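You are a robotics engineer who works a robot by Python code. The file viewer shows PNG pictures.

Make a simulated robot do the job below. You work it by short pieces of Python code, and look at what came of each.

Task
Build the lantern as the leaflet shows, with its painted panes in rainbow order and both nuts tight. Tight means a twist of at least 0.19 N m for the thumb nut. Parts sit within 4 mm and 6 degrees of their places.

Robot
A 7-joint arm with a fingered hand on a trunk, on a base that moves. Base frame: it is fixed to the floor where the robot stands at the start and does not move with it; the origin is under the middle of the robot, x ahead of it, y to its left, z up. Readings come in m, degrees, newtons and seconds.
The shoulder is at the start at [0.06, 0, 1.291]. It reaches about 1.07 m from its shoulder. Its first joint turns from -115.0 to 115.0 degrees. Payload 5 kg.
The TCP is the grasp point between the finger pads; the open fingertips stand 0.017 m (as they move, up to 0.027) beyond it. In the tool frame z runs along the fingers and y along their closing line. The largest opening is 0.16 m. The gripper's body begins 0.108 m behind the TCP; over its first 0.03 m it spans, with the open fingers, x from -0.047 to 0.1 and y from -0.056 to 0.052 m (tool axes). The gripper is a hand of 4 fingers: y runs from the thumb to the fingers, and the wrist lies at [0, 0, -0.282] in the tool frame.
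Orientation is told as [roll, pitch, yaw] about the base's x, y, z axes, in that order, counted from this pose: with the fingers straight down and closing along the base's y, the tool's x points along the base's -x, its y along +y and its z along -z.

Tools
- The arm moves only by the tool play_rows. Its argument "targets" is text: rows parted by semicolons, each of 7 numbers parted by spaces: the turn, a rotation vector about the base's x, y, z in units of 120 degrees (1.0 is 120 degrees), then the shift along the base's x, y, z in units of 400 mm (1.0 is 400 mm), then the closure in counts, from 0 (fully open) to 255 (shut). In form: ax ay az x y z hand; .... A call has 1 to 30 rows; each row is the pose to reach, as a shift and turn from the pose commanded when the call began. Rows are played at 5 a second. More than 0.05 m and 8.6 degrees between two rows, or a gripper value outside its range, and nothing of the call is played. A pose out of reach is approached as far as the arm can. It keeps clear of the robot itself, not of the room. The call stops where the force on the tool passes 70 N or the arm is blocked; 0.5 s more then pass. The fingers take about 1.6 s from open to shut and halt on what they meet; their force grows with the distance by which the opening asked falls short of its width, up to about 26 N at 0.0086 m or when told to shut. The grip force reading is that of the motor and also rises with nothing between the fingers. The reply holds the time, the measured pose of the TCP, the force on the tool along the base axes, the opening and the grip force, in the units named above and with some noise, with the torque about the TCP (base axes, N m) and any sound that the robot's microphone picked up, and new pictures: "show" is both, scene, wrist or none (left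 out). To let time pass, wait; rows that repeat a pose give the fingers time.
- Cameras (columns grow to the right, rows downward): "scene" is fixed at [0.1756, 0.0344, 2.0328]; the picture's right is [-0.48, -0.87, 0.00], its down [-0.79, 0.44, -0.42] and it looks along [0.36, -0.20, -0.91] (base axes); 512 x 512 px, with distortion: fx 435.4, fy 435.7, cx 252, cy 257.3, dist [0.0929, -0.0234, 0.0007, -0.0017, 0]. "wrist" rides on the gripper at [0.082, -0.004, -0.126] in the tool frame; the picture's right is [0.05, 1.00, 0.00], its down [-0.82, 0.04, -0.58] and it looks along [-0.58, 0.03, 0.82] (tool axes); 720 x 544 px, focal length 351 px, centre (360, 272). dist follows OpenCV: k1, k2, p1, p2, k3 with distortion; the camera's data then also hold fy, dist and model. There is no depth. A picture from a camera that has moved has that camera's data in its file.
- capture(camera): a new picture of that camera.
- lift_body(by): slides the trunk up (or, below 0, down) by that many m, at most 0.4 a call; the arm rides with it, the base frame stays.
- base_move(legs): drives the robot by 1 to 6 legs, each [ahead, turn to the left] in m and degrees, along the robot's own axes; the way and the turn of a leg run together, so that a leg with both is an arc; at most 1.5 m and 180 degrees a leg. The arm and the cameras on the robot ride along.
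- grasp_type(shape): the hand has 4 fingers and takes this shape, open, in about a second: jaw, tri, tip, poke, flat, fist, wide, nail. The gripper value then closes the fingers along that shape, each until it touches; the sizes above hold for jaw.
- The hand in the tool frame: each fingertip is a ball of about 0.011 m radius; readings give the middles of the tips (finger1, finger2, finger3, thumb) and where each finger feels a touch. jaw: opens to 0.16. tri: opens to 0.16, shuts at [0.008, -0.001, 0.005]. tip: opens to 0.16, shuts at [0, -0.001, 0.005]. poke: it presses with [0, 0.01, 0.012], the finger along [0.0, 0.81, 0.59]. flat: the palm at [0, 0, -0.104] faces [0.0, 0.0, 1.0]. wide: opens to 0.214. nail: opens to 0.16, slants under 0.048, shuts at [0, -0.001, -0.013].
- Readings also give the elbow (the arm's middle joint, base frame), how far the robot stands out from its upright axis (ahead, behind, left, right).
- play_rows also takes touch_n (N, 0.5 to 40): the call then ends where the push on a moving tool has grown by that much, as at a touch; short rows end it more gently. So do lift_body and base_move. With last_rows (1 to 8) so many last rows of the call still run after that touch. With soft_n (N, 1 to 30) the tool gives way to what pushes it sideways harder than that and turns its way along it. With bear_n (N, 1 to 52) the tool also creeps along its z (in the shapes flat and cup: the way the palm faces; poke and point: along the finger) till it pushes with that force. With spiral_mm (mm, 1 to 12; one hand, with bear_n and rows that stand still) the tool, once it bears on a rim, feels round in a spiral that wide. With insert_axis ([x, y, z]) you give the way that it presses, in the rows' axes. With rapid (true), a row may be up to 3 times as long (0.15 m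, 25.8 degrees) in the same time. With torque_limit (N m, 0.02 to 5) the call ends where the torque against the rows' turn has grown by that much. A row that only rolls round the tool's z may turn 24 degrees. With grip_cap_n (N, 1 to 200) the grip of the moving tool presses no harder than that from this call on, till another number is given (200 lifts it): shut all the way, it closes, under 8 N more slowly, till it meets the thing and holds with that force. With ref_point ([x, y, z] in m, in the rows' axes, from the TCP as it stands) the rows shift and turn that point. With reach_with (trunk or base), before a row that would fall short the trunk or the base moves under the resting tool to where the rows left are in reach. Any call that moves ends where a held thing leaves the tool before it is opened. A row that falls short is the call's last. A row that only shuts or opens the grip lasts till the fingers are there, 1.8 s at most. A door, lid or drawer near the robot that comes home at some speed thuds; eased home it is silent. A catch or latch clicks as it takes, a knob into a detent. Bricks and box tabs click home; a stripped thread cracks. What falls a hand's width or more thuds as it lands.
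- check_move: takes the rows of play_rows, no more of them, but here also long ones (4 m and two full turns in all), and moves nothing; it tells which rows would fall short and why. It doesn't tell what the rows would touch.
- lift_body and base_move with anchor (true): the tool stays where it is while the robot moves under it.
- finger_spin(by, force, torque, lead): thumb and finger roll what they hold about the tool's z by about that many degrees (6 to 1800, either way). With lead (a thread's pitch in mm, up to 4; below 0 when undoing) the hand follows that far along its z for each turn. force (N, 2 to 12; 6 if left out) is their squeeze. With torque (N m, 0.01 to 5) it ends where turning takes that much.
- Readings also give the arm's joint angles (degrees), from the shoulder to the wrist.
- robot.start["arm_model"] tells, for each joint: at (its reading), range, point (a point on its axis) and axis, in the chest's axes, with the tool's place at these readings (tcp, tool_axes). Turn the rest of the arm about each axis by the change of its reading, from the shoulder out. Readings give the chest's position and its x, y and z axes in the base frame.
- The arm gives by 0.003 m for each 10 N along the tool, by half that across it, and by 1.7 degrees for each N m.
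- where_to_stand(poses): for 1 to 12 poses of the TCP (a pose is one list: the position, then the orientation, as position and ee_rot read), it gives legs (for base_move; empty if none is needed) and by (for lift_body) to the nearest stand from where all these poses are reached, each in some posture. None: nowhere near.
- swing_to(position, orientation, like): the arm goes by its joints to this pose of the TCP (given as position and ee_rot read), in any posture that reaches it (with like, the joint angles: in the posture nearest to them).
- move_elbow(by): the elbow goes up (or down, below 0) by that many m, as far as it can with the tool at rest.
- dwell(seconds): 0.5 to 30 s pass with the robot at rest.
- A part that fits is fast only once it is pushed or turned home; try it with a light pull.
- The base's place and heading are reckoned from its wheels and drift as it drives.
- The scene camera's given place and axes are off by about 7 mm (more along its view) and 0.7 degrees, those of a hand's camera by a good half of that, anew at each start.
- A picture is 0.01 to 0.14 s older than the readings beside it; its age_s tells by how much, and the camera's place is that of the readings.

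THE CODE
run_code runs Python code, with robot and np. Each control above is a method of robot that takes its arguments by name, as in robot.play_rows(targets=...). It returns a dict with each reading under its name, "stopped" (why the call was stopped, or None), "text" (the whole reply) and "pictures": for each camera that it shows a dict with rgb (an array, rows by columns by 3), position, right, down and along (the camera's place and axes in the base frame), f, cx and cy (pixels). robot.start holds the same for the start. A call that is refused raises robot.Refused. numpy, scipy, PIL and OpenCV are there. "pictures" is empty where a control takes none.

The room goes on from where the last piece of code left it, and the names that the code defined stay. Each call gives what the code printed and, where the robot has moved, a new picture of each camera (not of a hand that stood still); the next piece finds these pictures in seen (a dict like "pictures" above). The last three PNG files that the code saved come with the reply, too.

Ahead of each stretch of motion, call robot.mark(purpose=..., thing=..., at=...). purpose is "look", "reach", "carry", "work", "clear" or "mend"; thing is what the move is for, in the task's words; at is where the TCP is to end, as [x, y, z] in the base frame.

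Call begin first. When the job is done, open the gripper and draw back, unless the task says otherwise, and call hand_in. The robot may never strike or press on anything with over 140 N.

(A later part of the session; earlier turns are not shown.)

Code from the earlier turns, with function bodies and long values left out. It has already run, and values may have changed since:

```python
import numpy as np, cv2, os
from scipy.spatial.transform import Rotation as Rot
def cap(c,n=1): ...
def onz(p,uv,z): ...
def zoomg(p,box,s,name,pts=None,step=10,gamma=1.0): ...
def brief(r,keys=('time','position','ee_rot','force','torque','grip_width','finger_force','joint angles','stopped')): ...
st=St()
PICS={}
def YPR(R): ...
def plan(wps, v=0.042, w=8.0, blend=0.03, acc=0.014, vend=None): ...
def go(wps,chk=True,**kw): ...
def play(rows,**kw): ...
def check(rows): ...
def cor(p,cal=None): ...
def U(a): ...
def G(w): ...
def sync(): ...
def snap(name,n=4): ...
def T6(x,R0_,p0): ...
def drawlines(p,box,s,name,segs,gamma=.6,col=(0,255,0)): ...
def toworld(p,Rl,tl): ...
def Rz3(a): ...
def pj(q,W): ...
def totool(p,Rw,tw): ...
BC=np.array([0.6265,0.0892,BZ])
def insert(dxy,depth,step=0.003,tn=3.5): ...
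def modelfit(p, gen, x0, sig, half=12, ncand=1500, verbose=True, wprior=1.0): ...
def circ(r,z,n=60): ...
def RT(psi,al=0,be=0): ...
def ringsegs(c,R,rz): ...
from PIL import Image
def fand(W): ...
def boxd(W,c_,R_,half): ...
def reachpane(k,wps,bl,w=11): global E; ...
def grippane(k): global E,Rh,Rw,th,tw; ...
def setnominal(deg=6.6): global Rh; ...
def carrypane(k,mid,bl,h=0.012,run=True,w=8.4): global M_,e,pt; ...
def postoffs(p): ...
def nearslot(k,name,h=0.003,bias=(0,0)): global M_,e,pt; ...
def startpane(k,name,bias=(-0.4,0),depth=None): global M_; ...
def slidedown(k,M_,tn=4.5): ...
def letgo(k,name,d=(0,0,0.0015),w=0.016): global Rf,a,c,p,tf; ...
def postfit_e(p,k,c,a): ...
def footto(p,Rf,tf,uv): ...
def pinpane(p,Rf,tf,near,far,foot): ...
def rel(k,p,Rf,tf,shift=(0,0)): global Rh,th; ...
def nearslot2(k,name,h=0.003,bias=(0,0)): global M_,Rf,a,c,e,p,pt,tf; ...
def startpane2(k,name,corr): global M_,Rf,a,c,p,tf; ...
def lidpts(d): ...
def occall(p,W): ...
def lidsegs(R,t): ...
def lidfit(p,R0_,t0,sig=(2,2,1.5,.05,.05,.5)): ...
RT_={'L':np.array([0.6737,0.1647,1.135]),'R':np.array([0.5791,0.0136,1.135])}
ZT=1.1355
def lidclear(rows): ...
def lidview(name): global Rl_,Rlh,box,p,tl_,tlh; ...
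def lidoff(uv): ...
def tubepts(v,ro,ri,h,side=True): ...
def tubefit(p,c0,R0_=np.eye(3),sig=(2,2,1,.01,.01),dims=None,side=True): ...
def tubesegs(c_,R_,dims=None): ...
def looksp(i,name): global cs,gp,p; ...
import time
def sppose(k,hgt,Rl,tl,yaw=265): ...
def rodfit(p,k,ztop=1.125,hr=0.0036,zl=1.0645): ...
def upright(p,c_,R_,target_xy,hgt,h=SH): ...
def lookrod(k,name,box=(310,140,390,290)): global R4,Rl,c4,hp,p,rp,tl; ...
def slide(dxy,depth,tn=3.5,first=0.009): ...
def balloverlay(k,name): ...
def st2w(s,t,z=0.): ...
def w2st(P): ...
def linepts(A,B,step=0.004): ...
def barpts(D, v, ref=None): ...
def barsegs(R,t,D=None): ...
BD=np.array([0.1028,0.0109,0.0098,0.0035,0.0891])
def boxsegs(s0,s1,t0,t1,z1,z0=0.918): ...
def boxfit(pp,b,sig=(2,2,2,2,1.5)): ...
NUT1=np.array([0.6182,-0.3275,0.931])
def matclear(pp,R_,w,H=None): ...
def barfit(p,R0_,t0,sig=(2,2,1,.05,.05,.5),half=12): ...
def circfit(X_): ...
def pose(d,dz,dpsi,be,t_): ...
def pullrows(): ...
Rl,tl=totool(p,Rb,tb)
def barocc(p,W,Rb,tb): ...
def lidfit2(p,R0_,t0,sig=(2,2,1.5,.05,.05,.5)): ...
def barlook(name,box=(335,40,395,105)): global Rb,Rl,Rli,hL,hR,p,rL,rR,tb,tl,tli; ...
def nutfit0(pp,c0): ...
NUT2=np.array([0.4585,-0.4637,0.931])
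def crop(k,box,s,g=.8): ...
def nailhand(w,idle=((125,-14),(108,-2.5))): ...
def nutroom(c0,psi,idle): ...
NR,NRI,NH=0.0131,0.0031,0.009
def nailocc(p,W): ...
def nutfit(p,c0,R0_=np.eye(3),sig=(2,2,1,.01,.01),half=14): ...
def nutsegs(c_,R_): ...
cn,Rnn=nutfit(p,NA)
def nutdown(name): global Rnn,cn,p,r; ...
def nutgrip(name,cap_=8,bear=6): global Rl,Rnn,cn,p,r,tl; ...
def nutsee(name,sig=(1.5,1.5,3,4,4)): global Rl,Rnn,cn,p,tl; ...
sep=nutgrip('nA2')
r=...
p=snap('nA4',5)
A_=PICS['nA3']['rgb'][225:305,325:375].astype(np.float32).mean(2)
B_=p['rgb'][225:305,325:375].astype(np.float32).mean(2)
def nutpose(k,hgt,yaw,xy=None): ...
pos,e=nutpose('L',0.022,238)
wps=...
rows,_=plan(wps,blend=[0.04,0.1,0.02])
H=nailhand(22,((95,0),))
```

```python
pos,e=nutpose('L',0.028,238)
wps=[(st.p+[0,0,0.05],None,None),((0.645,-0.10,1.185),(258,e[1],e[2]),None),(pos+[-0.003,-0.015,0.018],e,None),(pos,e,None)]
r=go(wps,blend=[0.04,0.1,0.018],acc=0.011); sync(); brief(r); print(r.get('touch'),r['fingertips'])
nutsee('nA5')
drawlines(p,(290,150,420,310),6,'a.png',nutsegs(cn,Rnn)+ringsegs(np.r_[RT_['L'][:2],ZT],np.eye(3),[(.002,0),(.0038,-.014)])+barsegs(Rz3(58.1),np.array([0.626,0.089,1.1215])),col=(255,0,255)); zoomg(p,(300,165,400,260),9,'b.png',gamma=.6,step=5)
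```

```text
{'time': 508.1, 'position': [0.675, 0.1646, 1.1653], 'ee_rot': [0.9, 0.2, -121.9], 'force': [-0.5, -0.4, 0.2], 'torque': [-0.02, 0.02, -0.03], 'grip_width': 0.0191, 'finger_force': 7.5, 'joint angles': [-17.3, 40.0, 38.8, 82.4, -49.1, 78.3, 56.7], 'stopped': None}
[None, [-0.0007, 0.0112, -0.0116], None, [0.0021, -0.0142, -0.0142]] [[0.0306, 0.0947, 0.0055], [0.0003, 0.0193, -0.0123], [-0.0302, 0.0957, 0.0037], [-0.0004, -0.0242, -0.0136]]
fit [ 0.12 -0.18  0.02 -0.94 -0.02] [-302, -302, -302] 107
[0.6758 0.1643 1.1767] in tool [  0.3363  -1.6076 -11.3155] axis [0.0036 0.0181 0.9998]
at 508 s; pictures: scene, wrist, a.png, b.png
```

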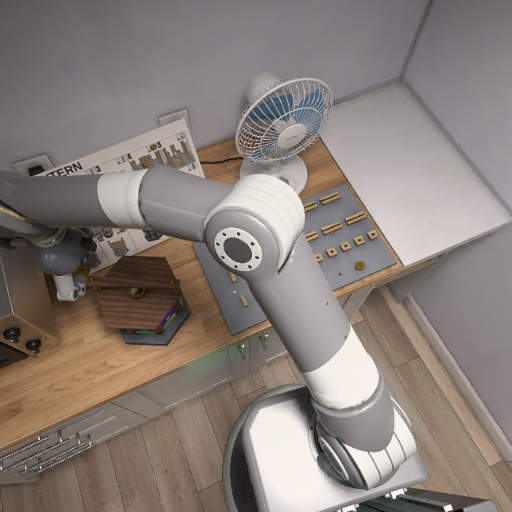

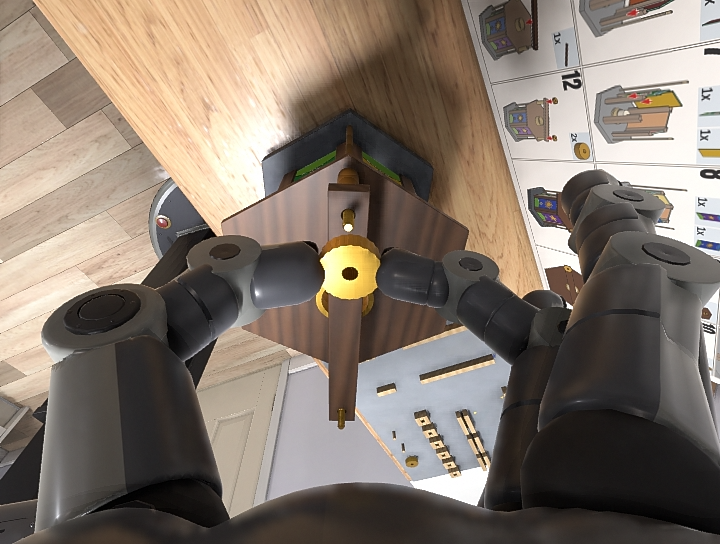

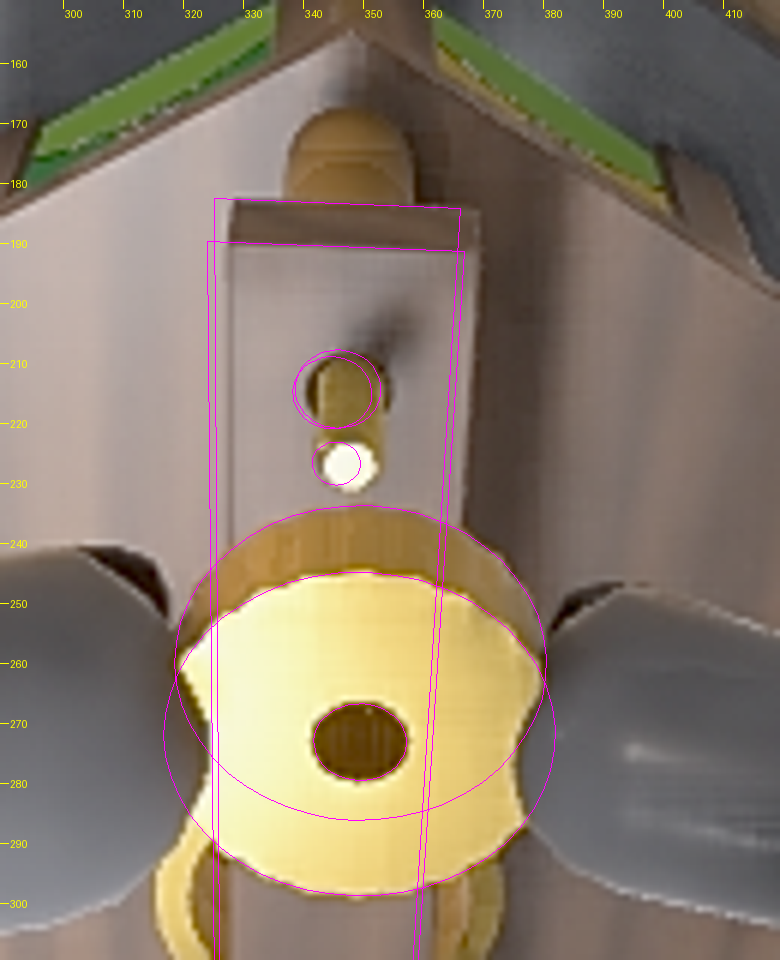

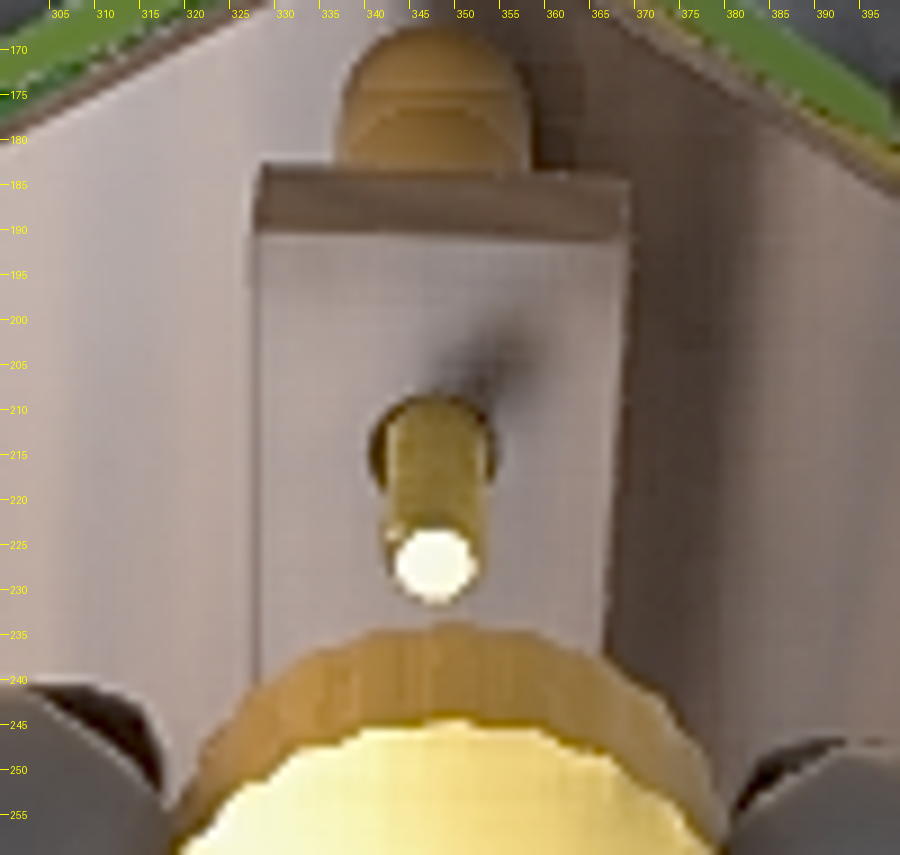

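```python
def barfitn(p,R0_,t0,sig=(2,2,1.2,.05,.05,.4)):
    q=cor(p); v=R0_.T@(q['position']-t0); P,T=barpts(BD,v); W=P@R0_.T+t0; uv=pj(q,W); un=pj(q,cn-[0,0,.004]); 
    k=~nailocc(p,W)&(np.hypot(*(uv-un).T)>42)&(uv[:,1]>5)&(uv[:,1]<478)&(np.hypot(np.abs(P[:,0])-BD[4],P[:,1])>0.005); P,T=P[k],T[k]
    def gen(x): R,t=T6(x,R0_,t0); return P@R.T+t,T@R.T
    x=modelfit(p,gen,np.zeros(6),sig,half=10,ncand=2000); return T6(x,R0_,t0)
RBL,TBL=barfitn(p,Rz3(58.1),np.array([0.6265,0.0885,1.1215])); print(TBL)
tipL=onz(cor(p),(347.8,227.2),TBL[2]+0.014); OFF={'L':RBL.T@(tipL-TBL)}; print(tipL,OFF['L']*1e3,'hole centre',RBL.T@(onz(cor(p),(347.6,214.7),TBL[2])-TBL)*1e3)
def nutrod(k,name):
    global RBL,TBL,tip_,dn
    nutsee(name,sig=(1,1,1,2,2)); RBL,TBL=barfitn(p,RBL,TBL); tip_=TBL+RBL@OFF[k]; dn=tip_-(cn+Rnn@[0,0,-0.012]); print('tip',tip_,'tip - nut foot mm',(dn*1e3).round(1))
    drawlines(p,(290,150,420,330),5,'a.png',nutsegs(cn,Rnn)+ringsegs(tip_,np.eye(3),[(.002,0)])+barsegs(RBL,TBL),col=(255,0,255))
pos=st.p+(tipL+[0,0,0.003]-(cn+Rnn@[0,0,-0.012])); print((pos-st.p)*1e3)
r=go([(pos,None,None)],chk=False,acc=0.006); sync(); nutrod('L','nA6')
```

```text
fit [-0.38 -0.94 -1.37  0.   -0.01  0.14] [-256, -256, -256] 116
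[0.6271 0.0877 1.1201]
[0.6742 0.1633 1.1341] [89.1102 -0.2306 13.9862] hole centre [89.2279 -0.0416 -0.0138]
[ -1.6018  -0.7657 -27.5217]
fit [0. 0. 0. 0. 0.] [-319, -319, -319] 107
[0.6732 0.1648 1.1487] in tool [  0.3363  -1.6076 -11.3155] axis [0.0035 0.0187 0.9998]
fit [ 0.11  0.82  1.02 -0.    0.01 -0.03] [-262, -262, -262] 121
tip [0.6736 0.1638 1.1351] tip - nut foot mm [ 0.5 -0.8 -1.6]
at 509 s; pictures: scene, wrist, a.png
```

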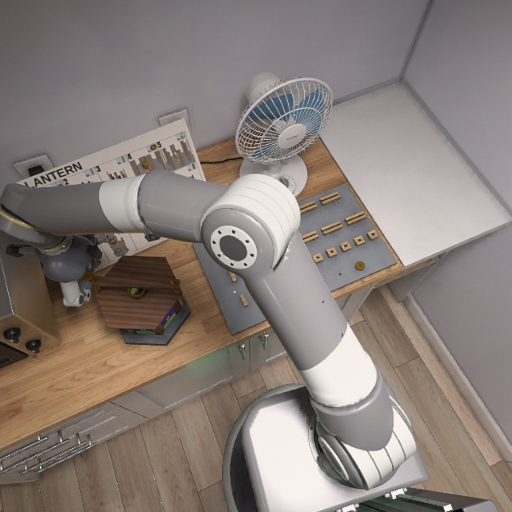

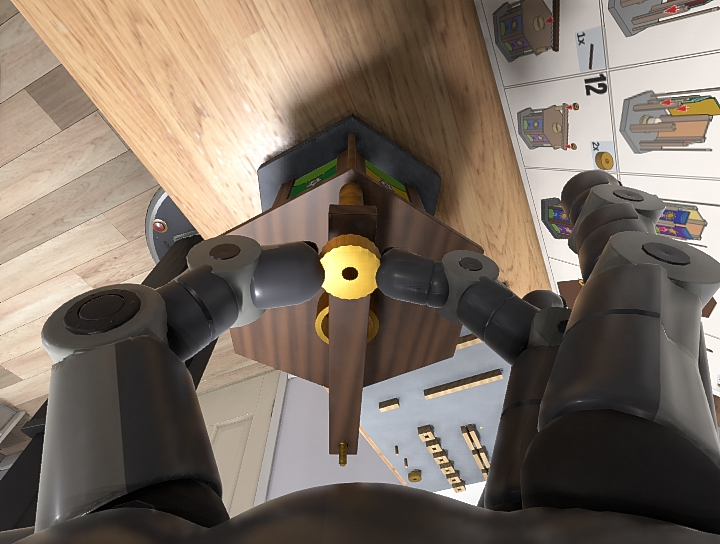

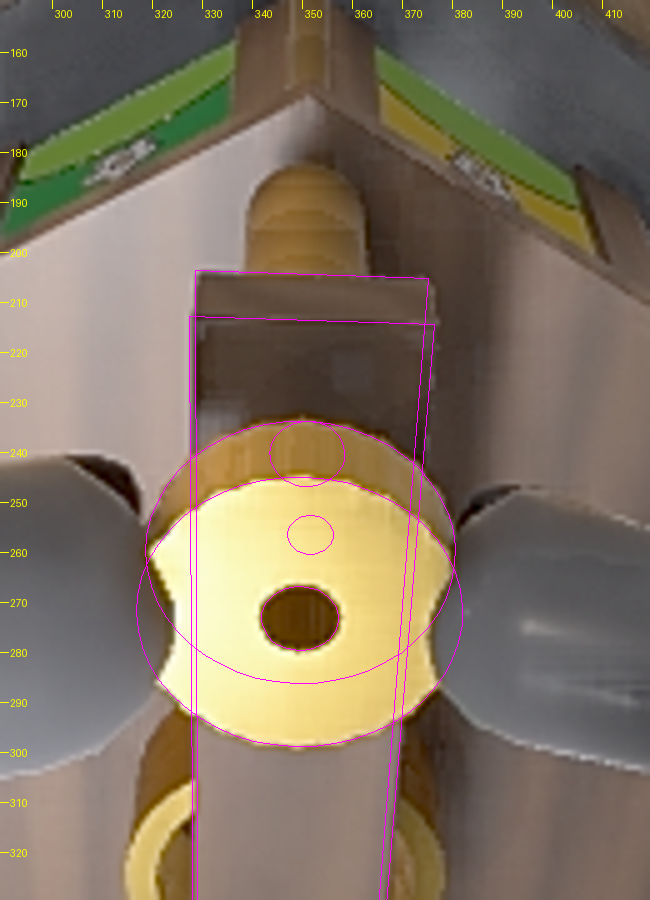

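```python
r=insert(dn[:2]*0.9,0.007,step=0.00175,tn=2.5); print(r.get('touch'),r['torque']); nutrod('L','nA7')
```

```text
moved [-0.2 -0.8 -8.5] [-0.2, 0.2, -0.1] 7.9 None None
[None, [-0.0002, 0.0115, -0.0113], None, [0.0014, -0.0123, -0.0136]] [0.01, -0.01, 0.02]
fit [ 0.21 -0.01  0.33  1.23 -1.03] [-313, -313, -313] 107
[0.6731 0.164  1.1406] in tool [  0.4403  -1.421  -11.6414] axis [-0.015  -0.0062  0.9999]
fit [-0.01 -0.17 -1.68  0.   -0.   -0.02] [-274, -274, -274] 124
tip [0.6738 0.1637 1.1335] tip - nut foot mm [ 0.4 -0.4  4.9]
at 511 s; pictures: scene, wrist, a.png
```

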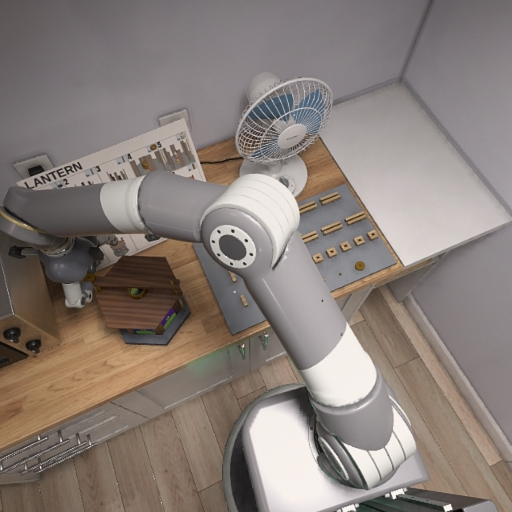

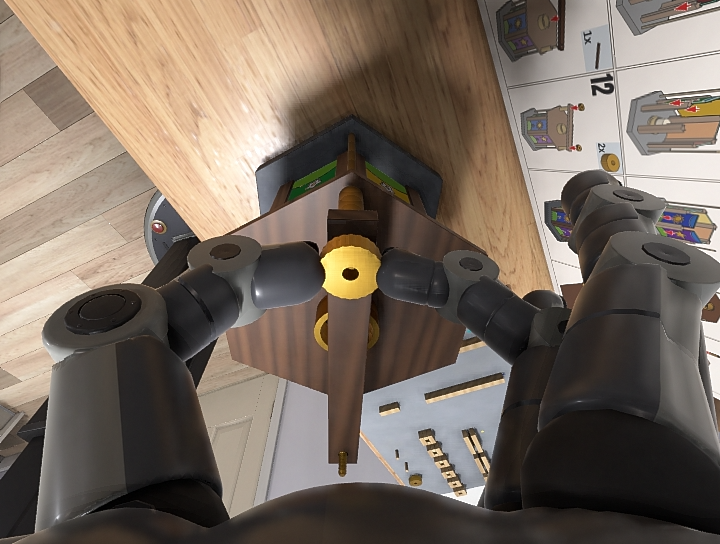

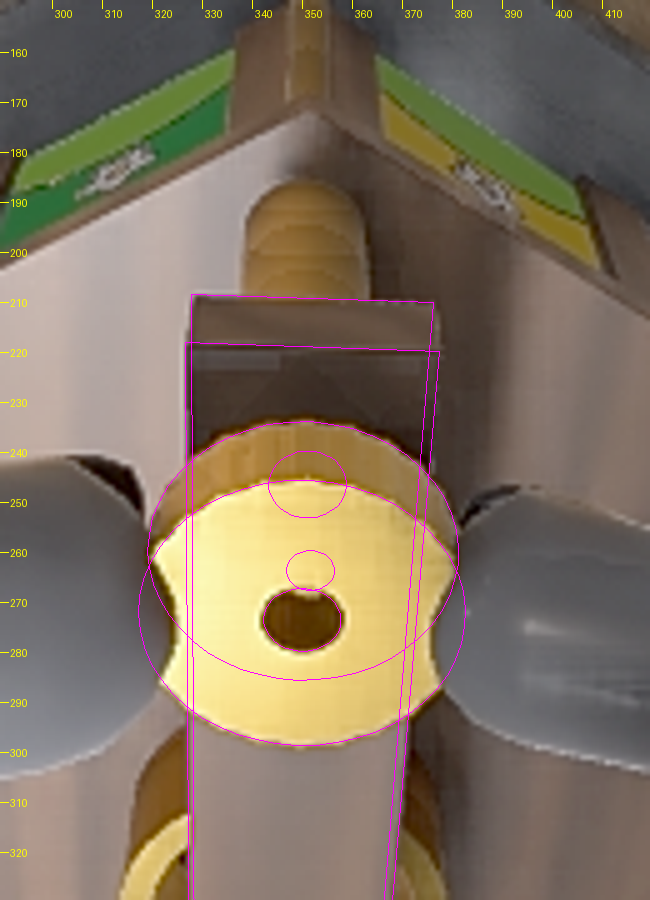

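```python
r=insert(np.zeros(2),0.006,step=0.0015,tn=2.5); print(r.get('touch'),r['torque']); nutrod('L','nA8'); print('nut top above bar',(cn[2]-TBL[2])*1e3)
```

```text
moved [ 1.1 -0.2 -3.3] [1.2, -1.2, 1.0] 8.2 stopped in row 5: the force on the tool changed by as much as was asked; the commanded pose now lies on the row's line, as far along as the tool got None
[None, [-0.0009, 0.0116, -0.012], None, [0.0011, -0.0127, -0.0134]] [0.0, 0.0, -0.01]
fit [ 0.08  0.06  0.56 -0.44  0.07] [-307, -307, -307] 107
[0.6743 0.1639 1.1378] in tool [  0.5404  -1.378  -12.198 ] axis [-0.0137  0.0027  0.9999]
fit [-0.01 -0.57  1.25 -0.    0.01  0.04] [-282, -282, -282] 123
tip [0.6742 0.1634 1.1347] tip - nut foot mm [-0.3 -0.4  8.9]
nut top above bar 17.078110361641308
at 512 s; pictures: scene, wrist, a.png
```

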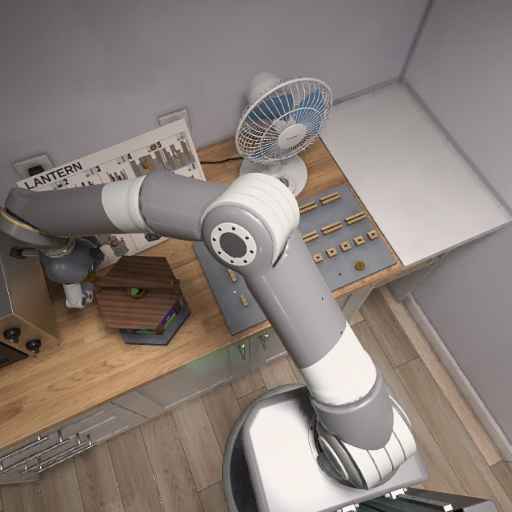

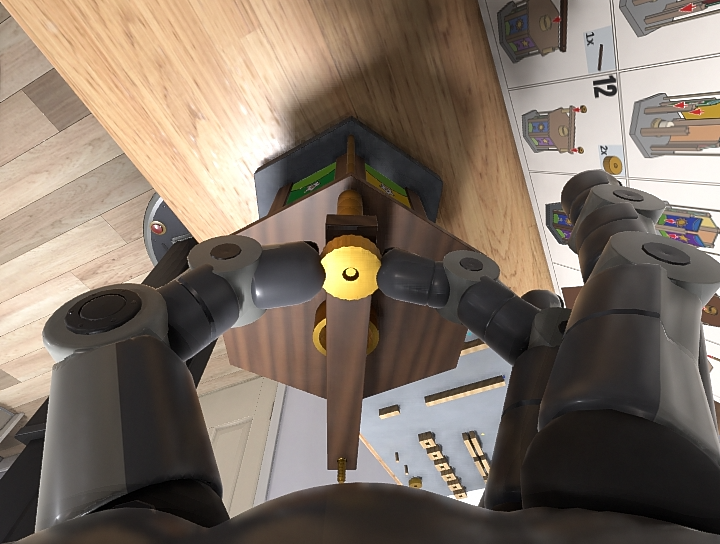

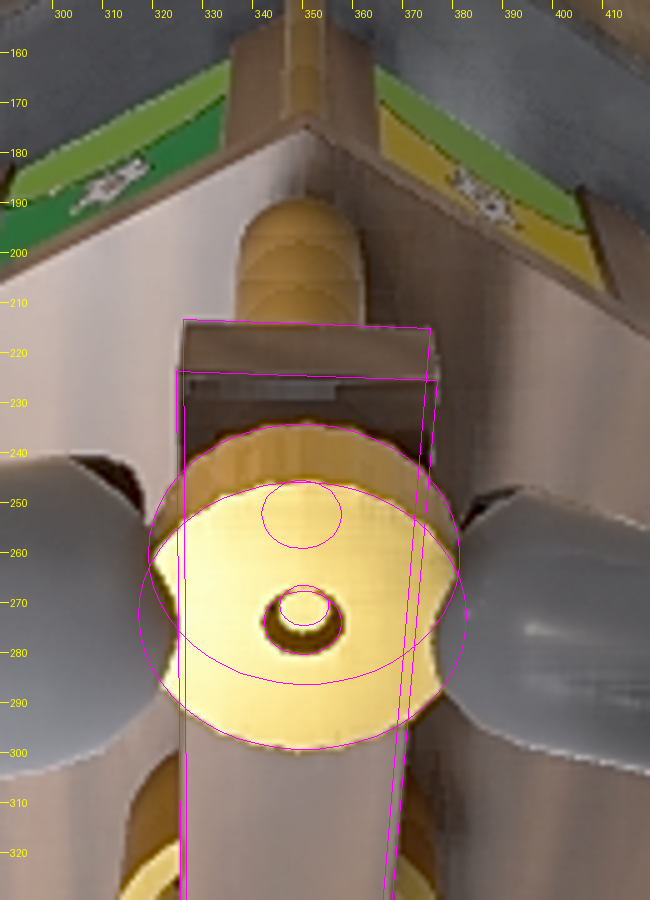

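```python
robot.mark(purpose='work',thing='thumb nut',at=list(st.p-[0,0,0.005]))
r=robot.finger_spin(by=360,force=6,torque=0.1,lead=2.0); st.last=r; sync(); print(r['text'])
nutrod('L','nA9'); print('nut top above bar',(cn[2]-TBL[2])*1e3); zoomg(p,(310,225,390,310),10,'b.png',gamma=1.3,step=5)
```

```text
time: 526.7
position: [0.6738, 0.1613, 1.1247]
ee_rot: [0.1, 1.2, 172.7]
force: [1.5, -2.2, 0.8]
mean force: [1.48, -1.77, 0.24]
torque: [-0.03, 0.02, 0.15]
grip_width: 0.0257
finger_force: 0.0
shape: nail
fingertips: [[0.0306, 0.0947, 0.0055], [0.0005, 0.0252, -0.0119], [-0.0301, 0.0954, 0.0038], [0.0008, -0.022, -0.015]]
touch: [-, [0.0, 0.0176, -0.0119], [-0.038, 0.0889, 0.0003], -]
joint angles: [-25.8, 38.8, 24.6, 85.4, -37.7, 69.2, 120.0]
elbow: [0.3922, -0.0624, 1.5701]
trunk travel left (down, up): [-0.903, 0.087]
robot x, y, heading: [0.074, -0.1222, -13.4]
stands out: [0.623, 0.302, 0.508, 0.345]
chest position: [0.0734, -0.125, 1.2931]
chest axes: [[0.973, -0.2308, -0.0002], [0.2308, 0.973, 0.0], [0.0002, 0.0, 1.0]]
fingers rolled: 61.0
strokes: 3
stopped: the twist at the wrist rose to the torque asked for
fit [-0.03 -1.21 -0.05 -1.6   1.  ] [-116, -116, -116] 113
[0.6739 0.1626 1.1367] in tool [  0.6653  -0.179  -12.147 ] axis [-0.0031  0.0299  0.9995]
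fit [-3.96 -3.51 -0.15  0.   -0.   -0.06] [-91, -91, -91] 143
tip [0.6752 0.1582 1.1345] tip - nut foot mm [ 1.2 -4.   9.9]
nut top above bar 16.085638323466654
at 527 s; pictures: scene, wrist, a.png, b.png
```

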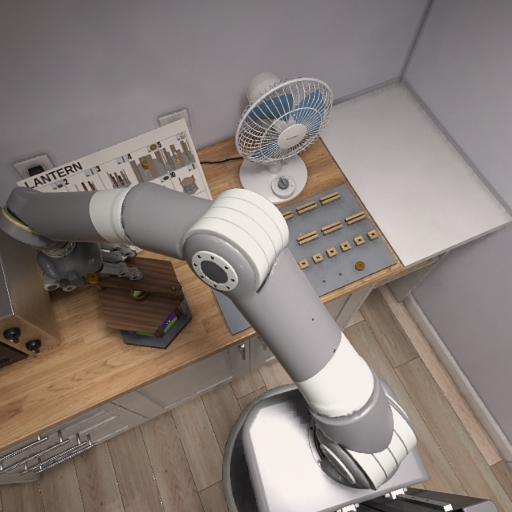

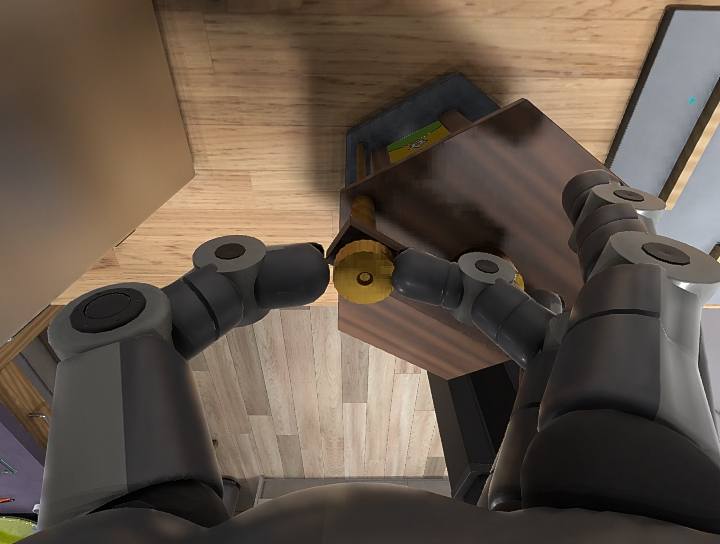

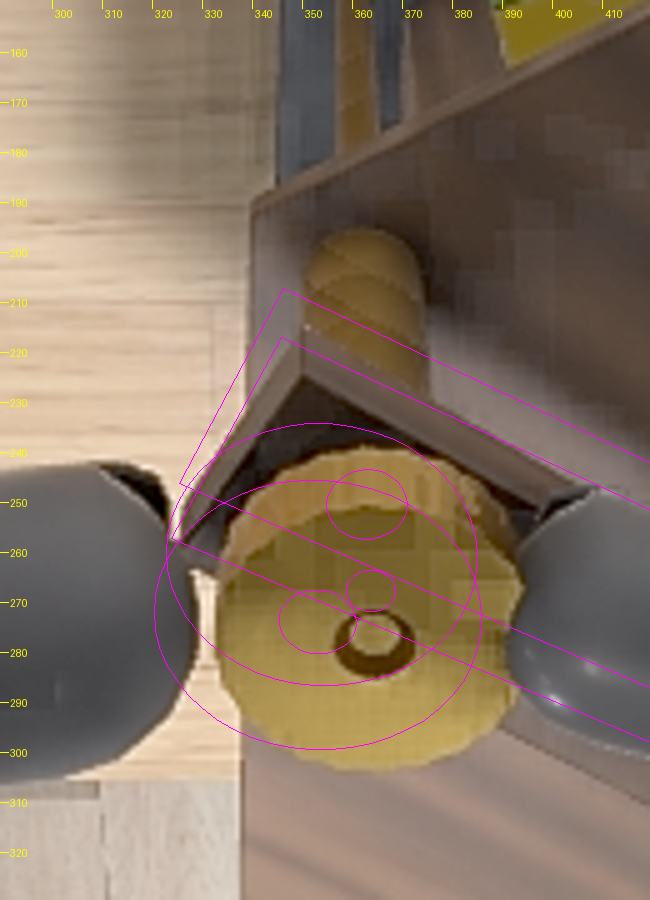

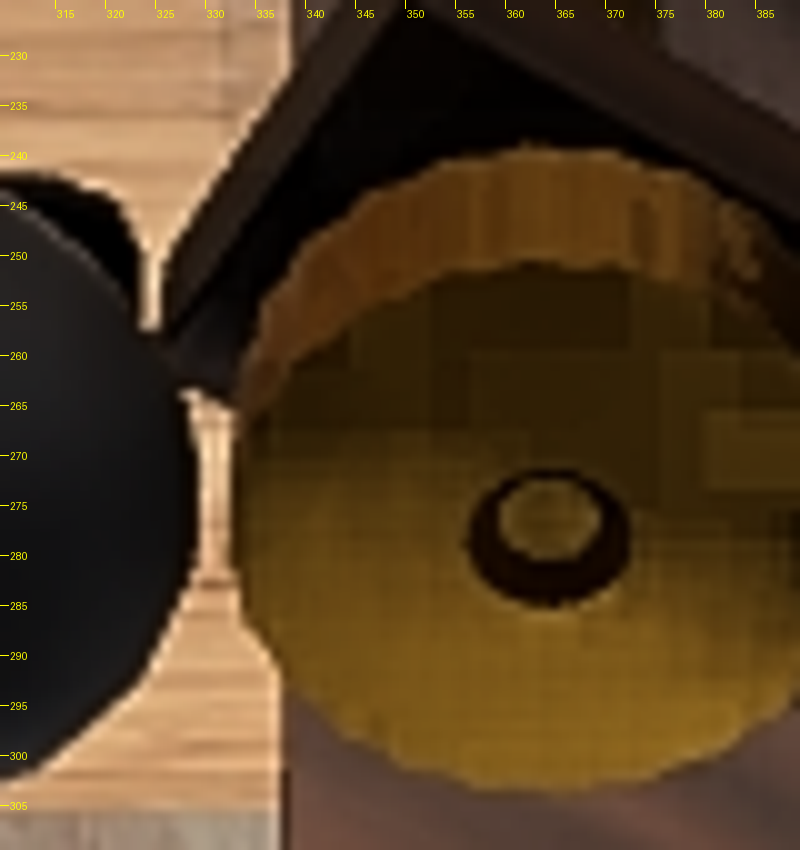

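```python
st.yaw=172.7; sync(); print(st.yaw)
c0=onz(cor(p),(364.5,278.3),1.1367); cn,Rnn=nutfit(p,c0,sig=(1,1,1.5,1,1)); print(cn,Rnn[:,2],'in tool',p['Rt'].T@(cn-p['tcp'])*1e3)
best=[]
for a_ in(54,56,58,60,62):
    t0=np.r_[cn[:2],1.0645]-0.0891*U(a_); Rli,tli=lidfit(p,Rz3(a_),t0,sig=(1.5,1.5,1.5,.05,.05,1)); print(a_,tli,np.degrees(np.arctan2(Rli[1,0],Rli[0,0])))
drawlines(p,(220,50,640,400),2.5,'a.png',nutsegs(cn,Rnn)+lidsegs(Rli,tli),col=(255,0,255))
s_=cap('scene',5); zoomg(s_,(20,220,210,360),6,'b.png',gamma=.7)
```

```text
172.68879822782887
fit [-0.28  0.01 -0.1  -0.07 -0.62] [-278, -278, -278] 120
[0.6712 0.1582 1.1366] [-0.0109  0.0013  0.9999] in tool [ -1.505    4.5309 -12.1247]
fit [-0.02  1.64  0.19 -0.01  0.   -1.  ] [-234, -234, -234] 134
54 [0.6175 0.087  1.0647] 52.99948018264839
fit [ 0.2   4.65  0.44 -0.    0.01 -2.97] [-216, -216, -216] 140
56 [0.6176 0.0871 1.0649] 53.03397393871912
fit [-0.54  3.34  0.07 -0.   -0.    0.72] [-123, -123, -123] 145
58 [0.6209 0.0839 1.0646] 58.71976164876024
fit [ 1.59  0.    1.9   0.    0.01 -1.37] [-112, -112, -112] 152
60 [0.6274 0.0824 1.0664] 58.62549683914861
fit [ 0.35  0.47  1.28  0.    0.   -1.18] [-116, -116, -116] 156
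62 [0.6291 0.08   1.0658] 60.815000387956985
at 527 s; pictures: a.png, b.png
```

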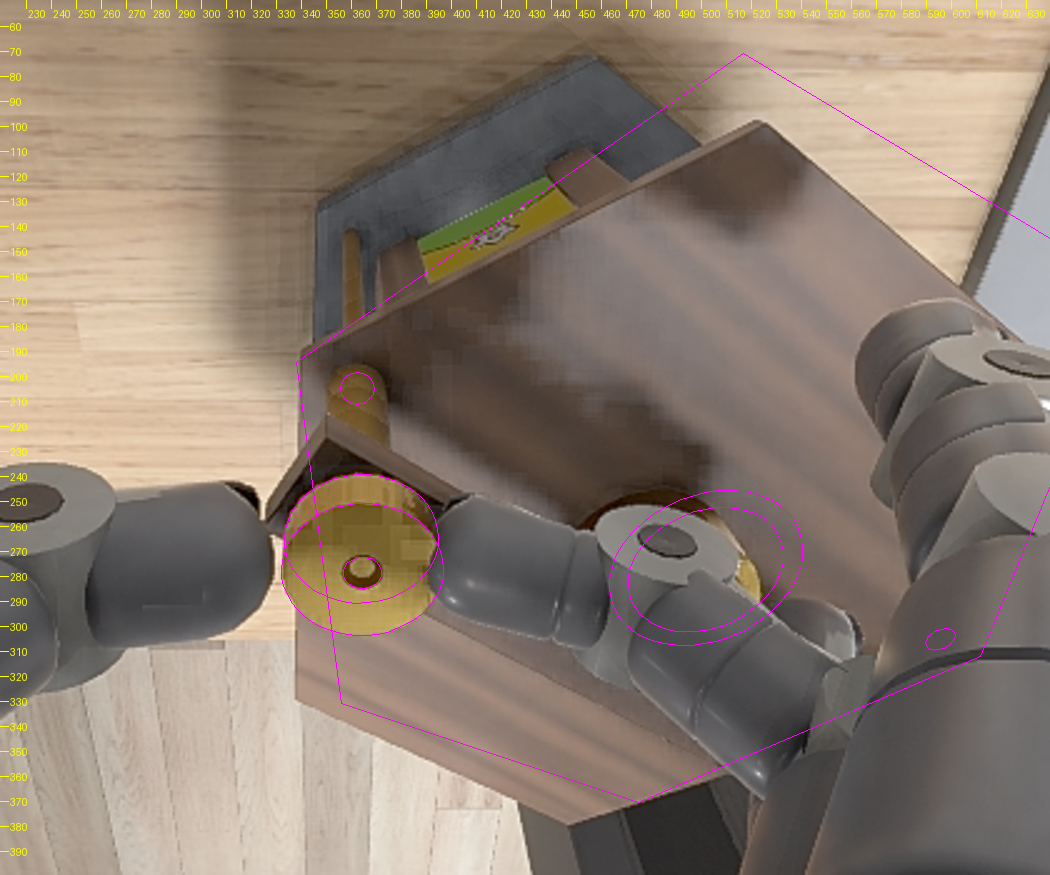

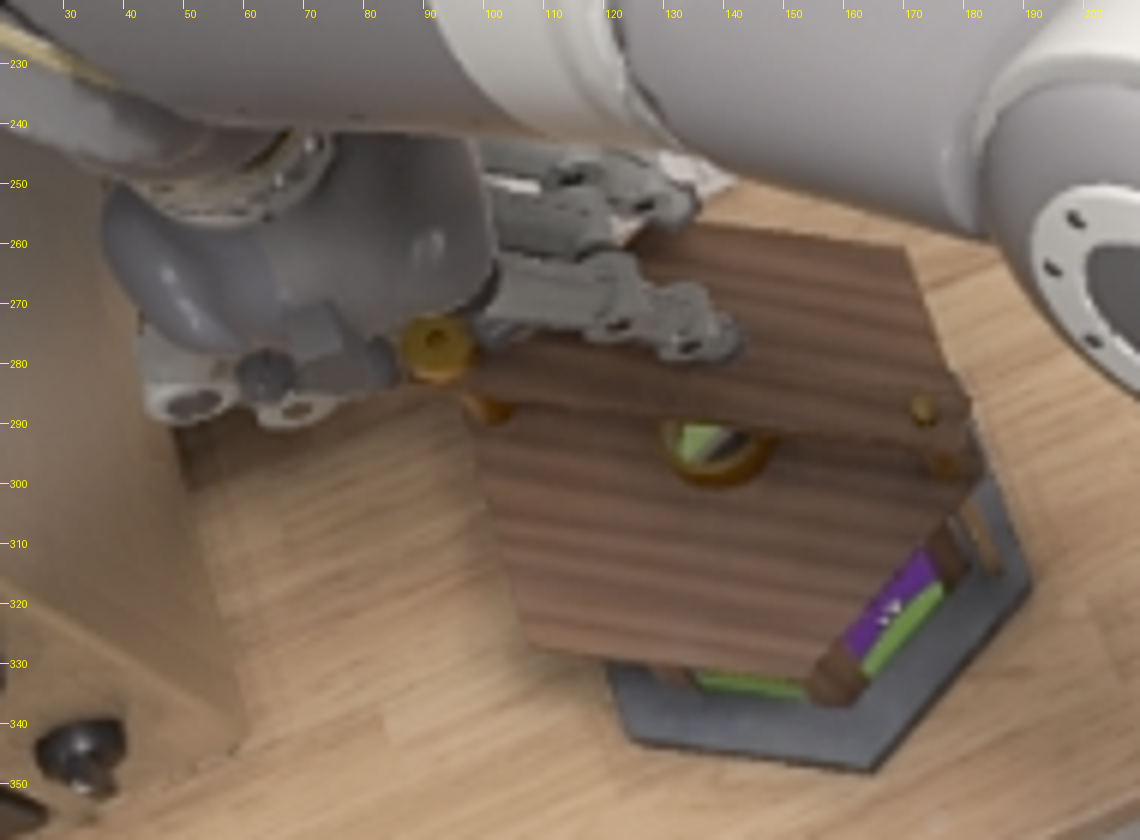

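```python
Rli,tli=lidfit(p,Rz3(53),np.array([0.6175,0.087,1.0647]),sig=(1,1,1,.05,.05,.3))
RBL,TBL=barfitn(p,Rz3(53),tli+[0,0,0.0565]); print(TBL,np.degrees(np.arctan2(RBL[1,0],RBL[0,0])),'nut top above bar',(cn[2]-TBL[2])*1e3)
q=cor(p)
for uv in((195,175),(153,0),(55,298)): print(uv,onz(q,uv,0.913))
def tipdepth(p,cn,d0=1.5):
    A=circ(0.00205,0,30);B=circ(NRI,0,36)
    def gen(x): return np.vstack([A[0]+[0,0,-(d0+x[2])*1e-3],B[0]])+cn+np.r_[x[:2],0]*1e-3,np.vstack([A[1],B[1]])
    x=modelfit(p,gen,np.zeros(3),(.3,.3,1.5),half=6,ncand=600,verbose=False); return d0+x[2]
print('tip below the nut top: now',tipdepth(p,cn),'before',tipdepth(PICS['nA8'],np.array([0.6743,0.1639,1.1378])))
PC=np.array([-0.0012,-0.0013,0.])   # the pinch's middle as the camera sees it
def at(cxy,yaw,z): R_=RT(yaw,0,0); pp=np.r_[cxy[:2],0]-R_@PC; pp[2]=z; return pp,R_
rows=[(*at(cn,y_,1.129),G(0.04)) for y_ in np.linspace(185,440,14)]; print(check(rows))
print(robot.start['arm_model'])
```

```text
fit [-0.    0.   -0.01 -0.01 -0.   -0.  ] [-230, -230, -229] 128
fit [ 0.19  0.24 -0.17  0.    0.   -0.13] [-135, -135, -135] 138
[0.6174 0.0873 1.121 ] 52.86965450130585 nut top above bar 15.583708222482118
(195, 175) [0.6512 0.3215 0.913 ]
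(153, 0) [0.7863 0.3075 0.913 ]
(55, 298) [0.5158 0.5419 0.913 ]
tip below the nut top: now 1.7008759125890152 before 1.532670299414916
every row is in reach
fingertips at the last pose, as now bent (base frame): [[0.572, 0.145, 1.124], [0.646, 0.162, 1.141], [0.583, 0.204, 1.125], [0.692, 0.154, 1.144]]
{'at': [54.85, 16.8, -49.43, 110.28, -4.49, 69.86, 140.07], 'range': [[-112.0, 112.0], [-18.0, 155.0], [-147.0, 147.0], [2.0, 147.0], [-164.0, 164.0], [-164.0, 164.0], [-172.0, 172.0]], 'point': [[0.06, 0.0001, -0.0999], [0.06, 0.0001, 0.0001], [0.0793, -0.0273, 0.1112], [0.114, -0.1287, 0.363], [0.0783, -0.2518, 0.332], [-0.003, -0.4672, 0.1962], [-0.003, -0.4673, 0.1262]], 'axis': [[0.0, -0.0001, -1.0], [0.8176, 0.5758, 0.0], [0.1664, -0.2362, 0.9573], [0.9504, -0.2202, -0.2195], [-0.3041, -0.8059, -0.5081], [0.664, -0.5559, -0.5001], [-0.0001, -0.0003, -1.0]], 'slides': [False, False, False, False, False, False, False], 'tcp': [-0.003, -0.4673, -0.0855], 'tool_axes': [[-1.0, -0.0001, 0.0001], [-0.0001, 1.0, -0.0003], [-0.0001, -0.0003, -1.0]]}
at 527 s; pictures: scene, wrist
```

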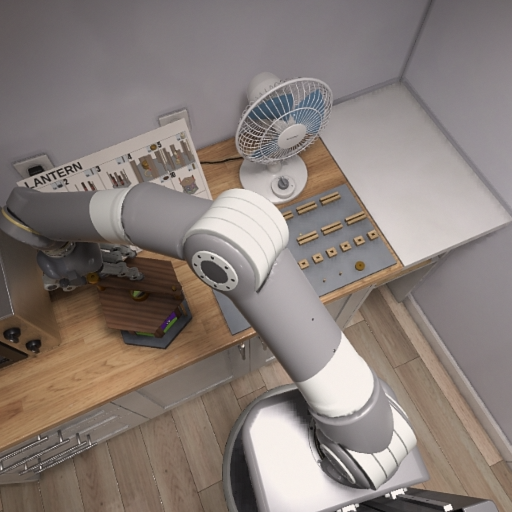

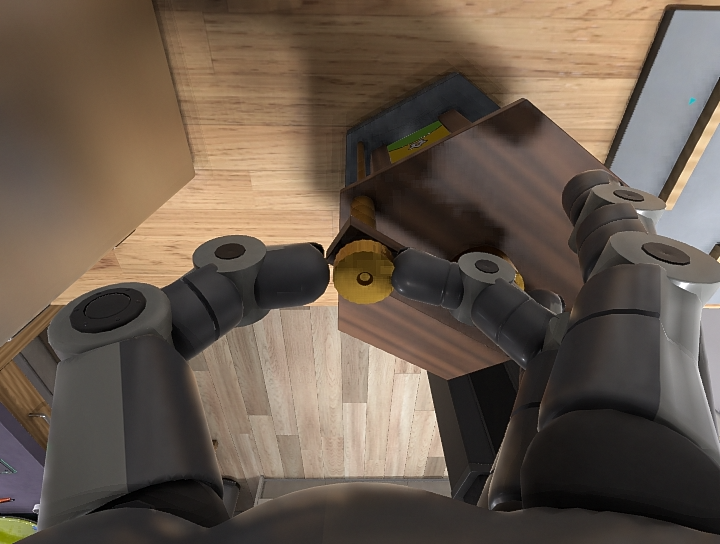

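```python
ims=[]
for k,c0 in(('nA3',NUT2),('nA5',NUT2),('sp1d',NUT2),('lid3',NUT1),('nA5',NUT1),('bar20',NUT1)):
    pp=PICS[k]; uv=pj(cor(pp),c0-[0,0,.005]).round().astype(int); h_=30 if k=='nA3' else 20; box=(uv[0]-h_,uv[1]-h_,uv[0]+h_,uv[1]+h_)
    zoomg(pp,box,480/2/h_,'t.png',gamma=.7,step=0); ims.append(np.array(Image.open('t.png'))[:480,:480])
Image.fromarray(np.vstack([np.hstack(ims[:3]),np.hstack(ims[3:])])).save('a.png')
zoomg(PICS['sp1d'],(465,180,560,290),10,'b.png',gamma=.8)
ims=[]
for k,cc in(('nA8',np.array([0.6743,0.1639,1.1378])),('nA9',cn)):
    pp=PICS[k]; uv=pj(cor(pp),cc).round().astype(int); zoomg(pp,(uv[0]-14,uv[1]-14,uv[0]+14,uv[1]+14),24,'t.png',gamma=.8,step=2); ims.append(np.array(Image.open('t.png')))
Image.fromarray(np.hstack(ims)).save('c.png')
```

```text
at 527 s; pictures: b.png, t.png, c.png
```

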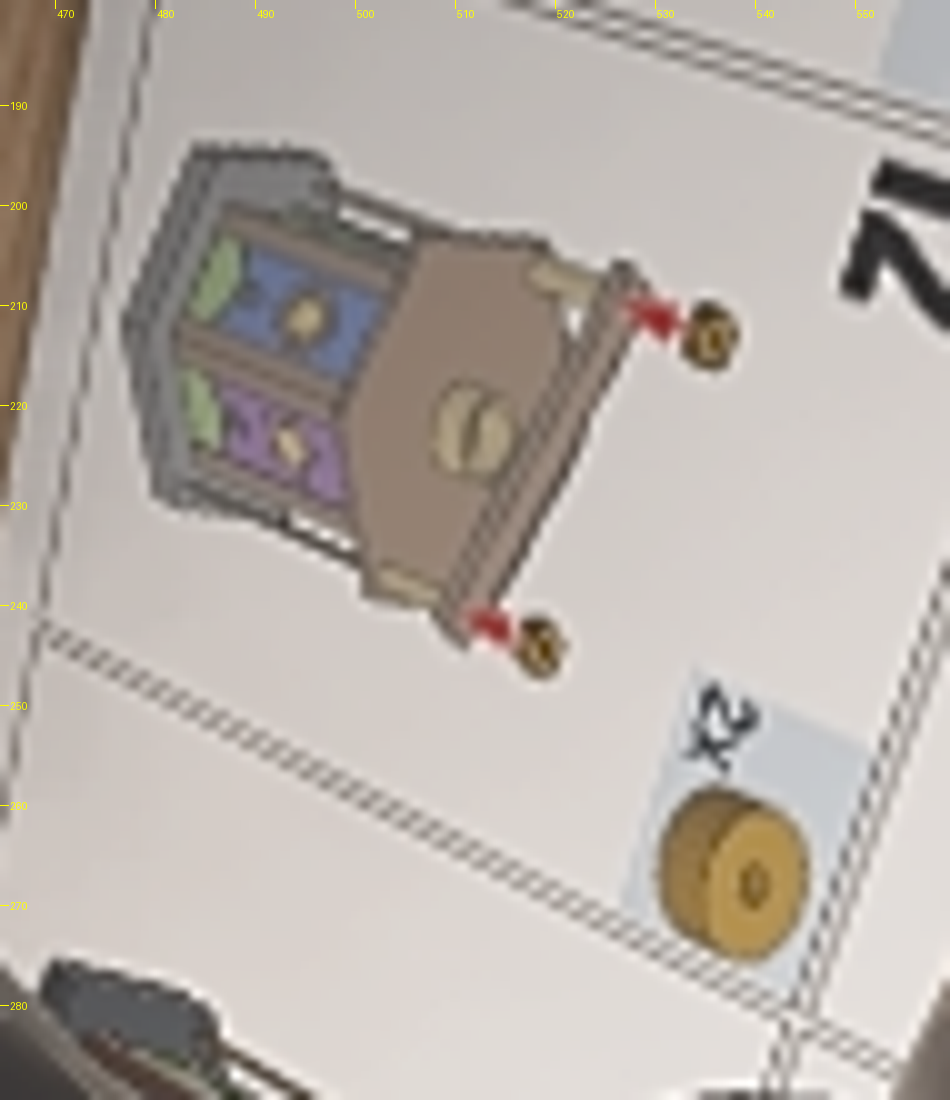

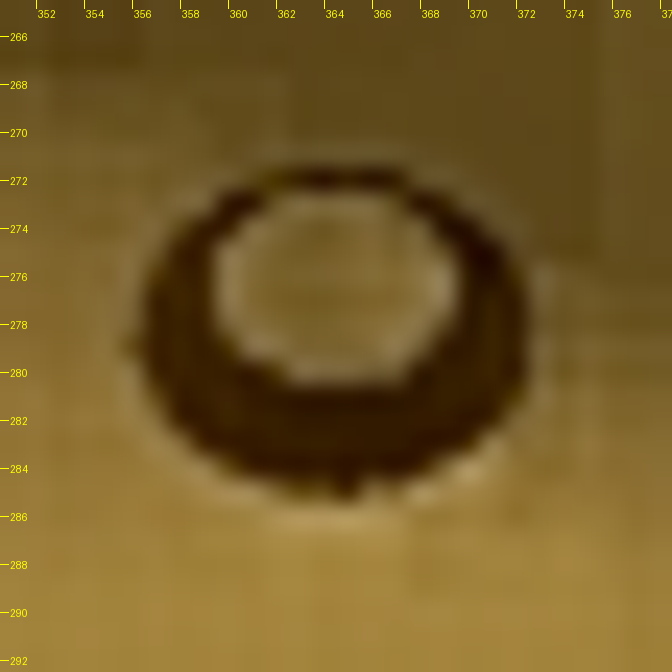

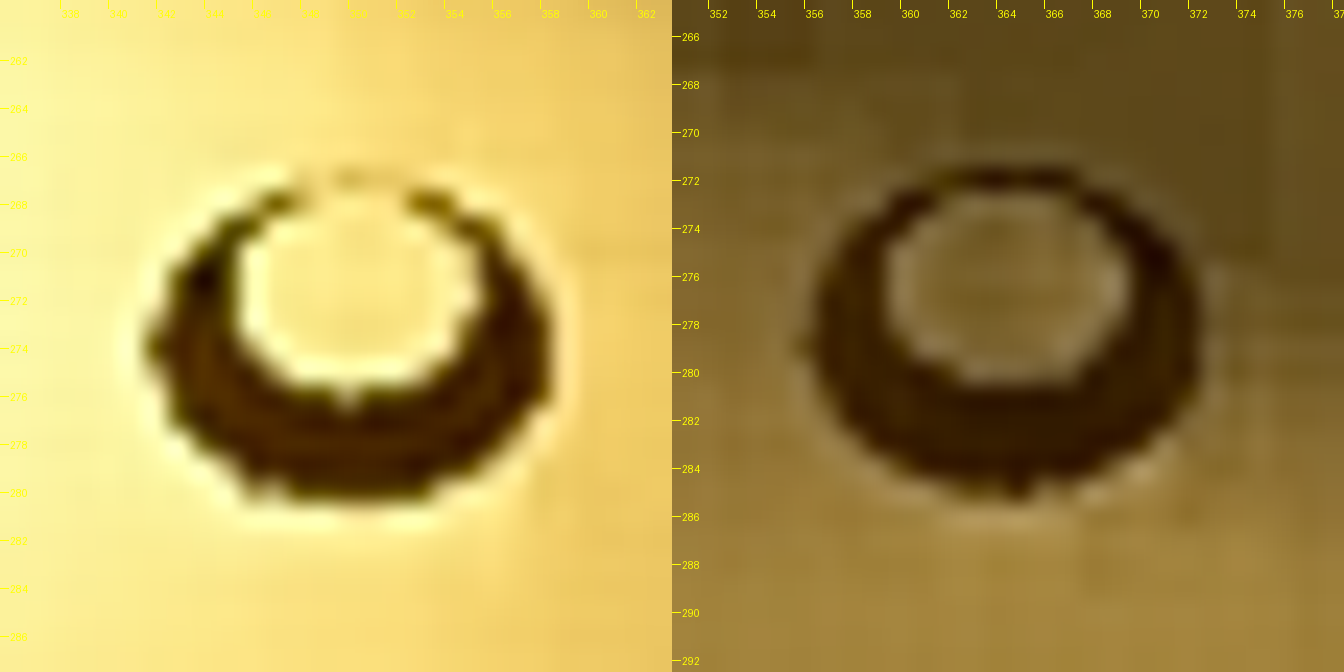

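View a.png

```text
The path a.png is not an absolute path, it should start with `/`. Maybe you meant /a.png?
```

```python
Image.open('a.png').save('d.png')
```

```text
at 527 s; pictures: d.png
```

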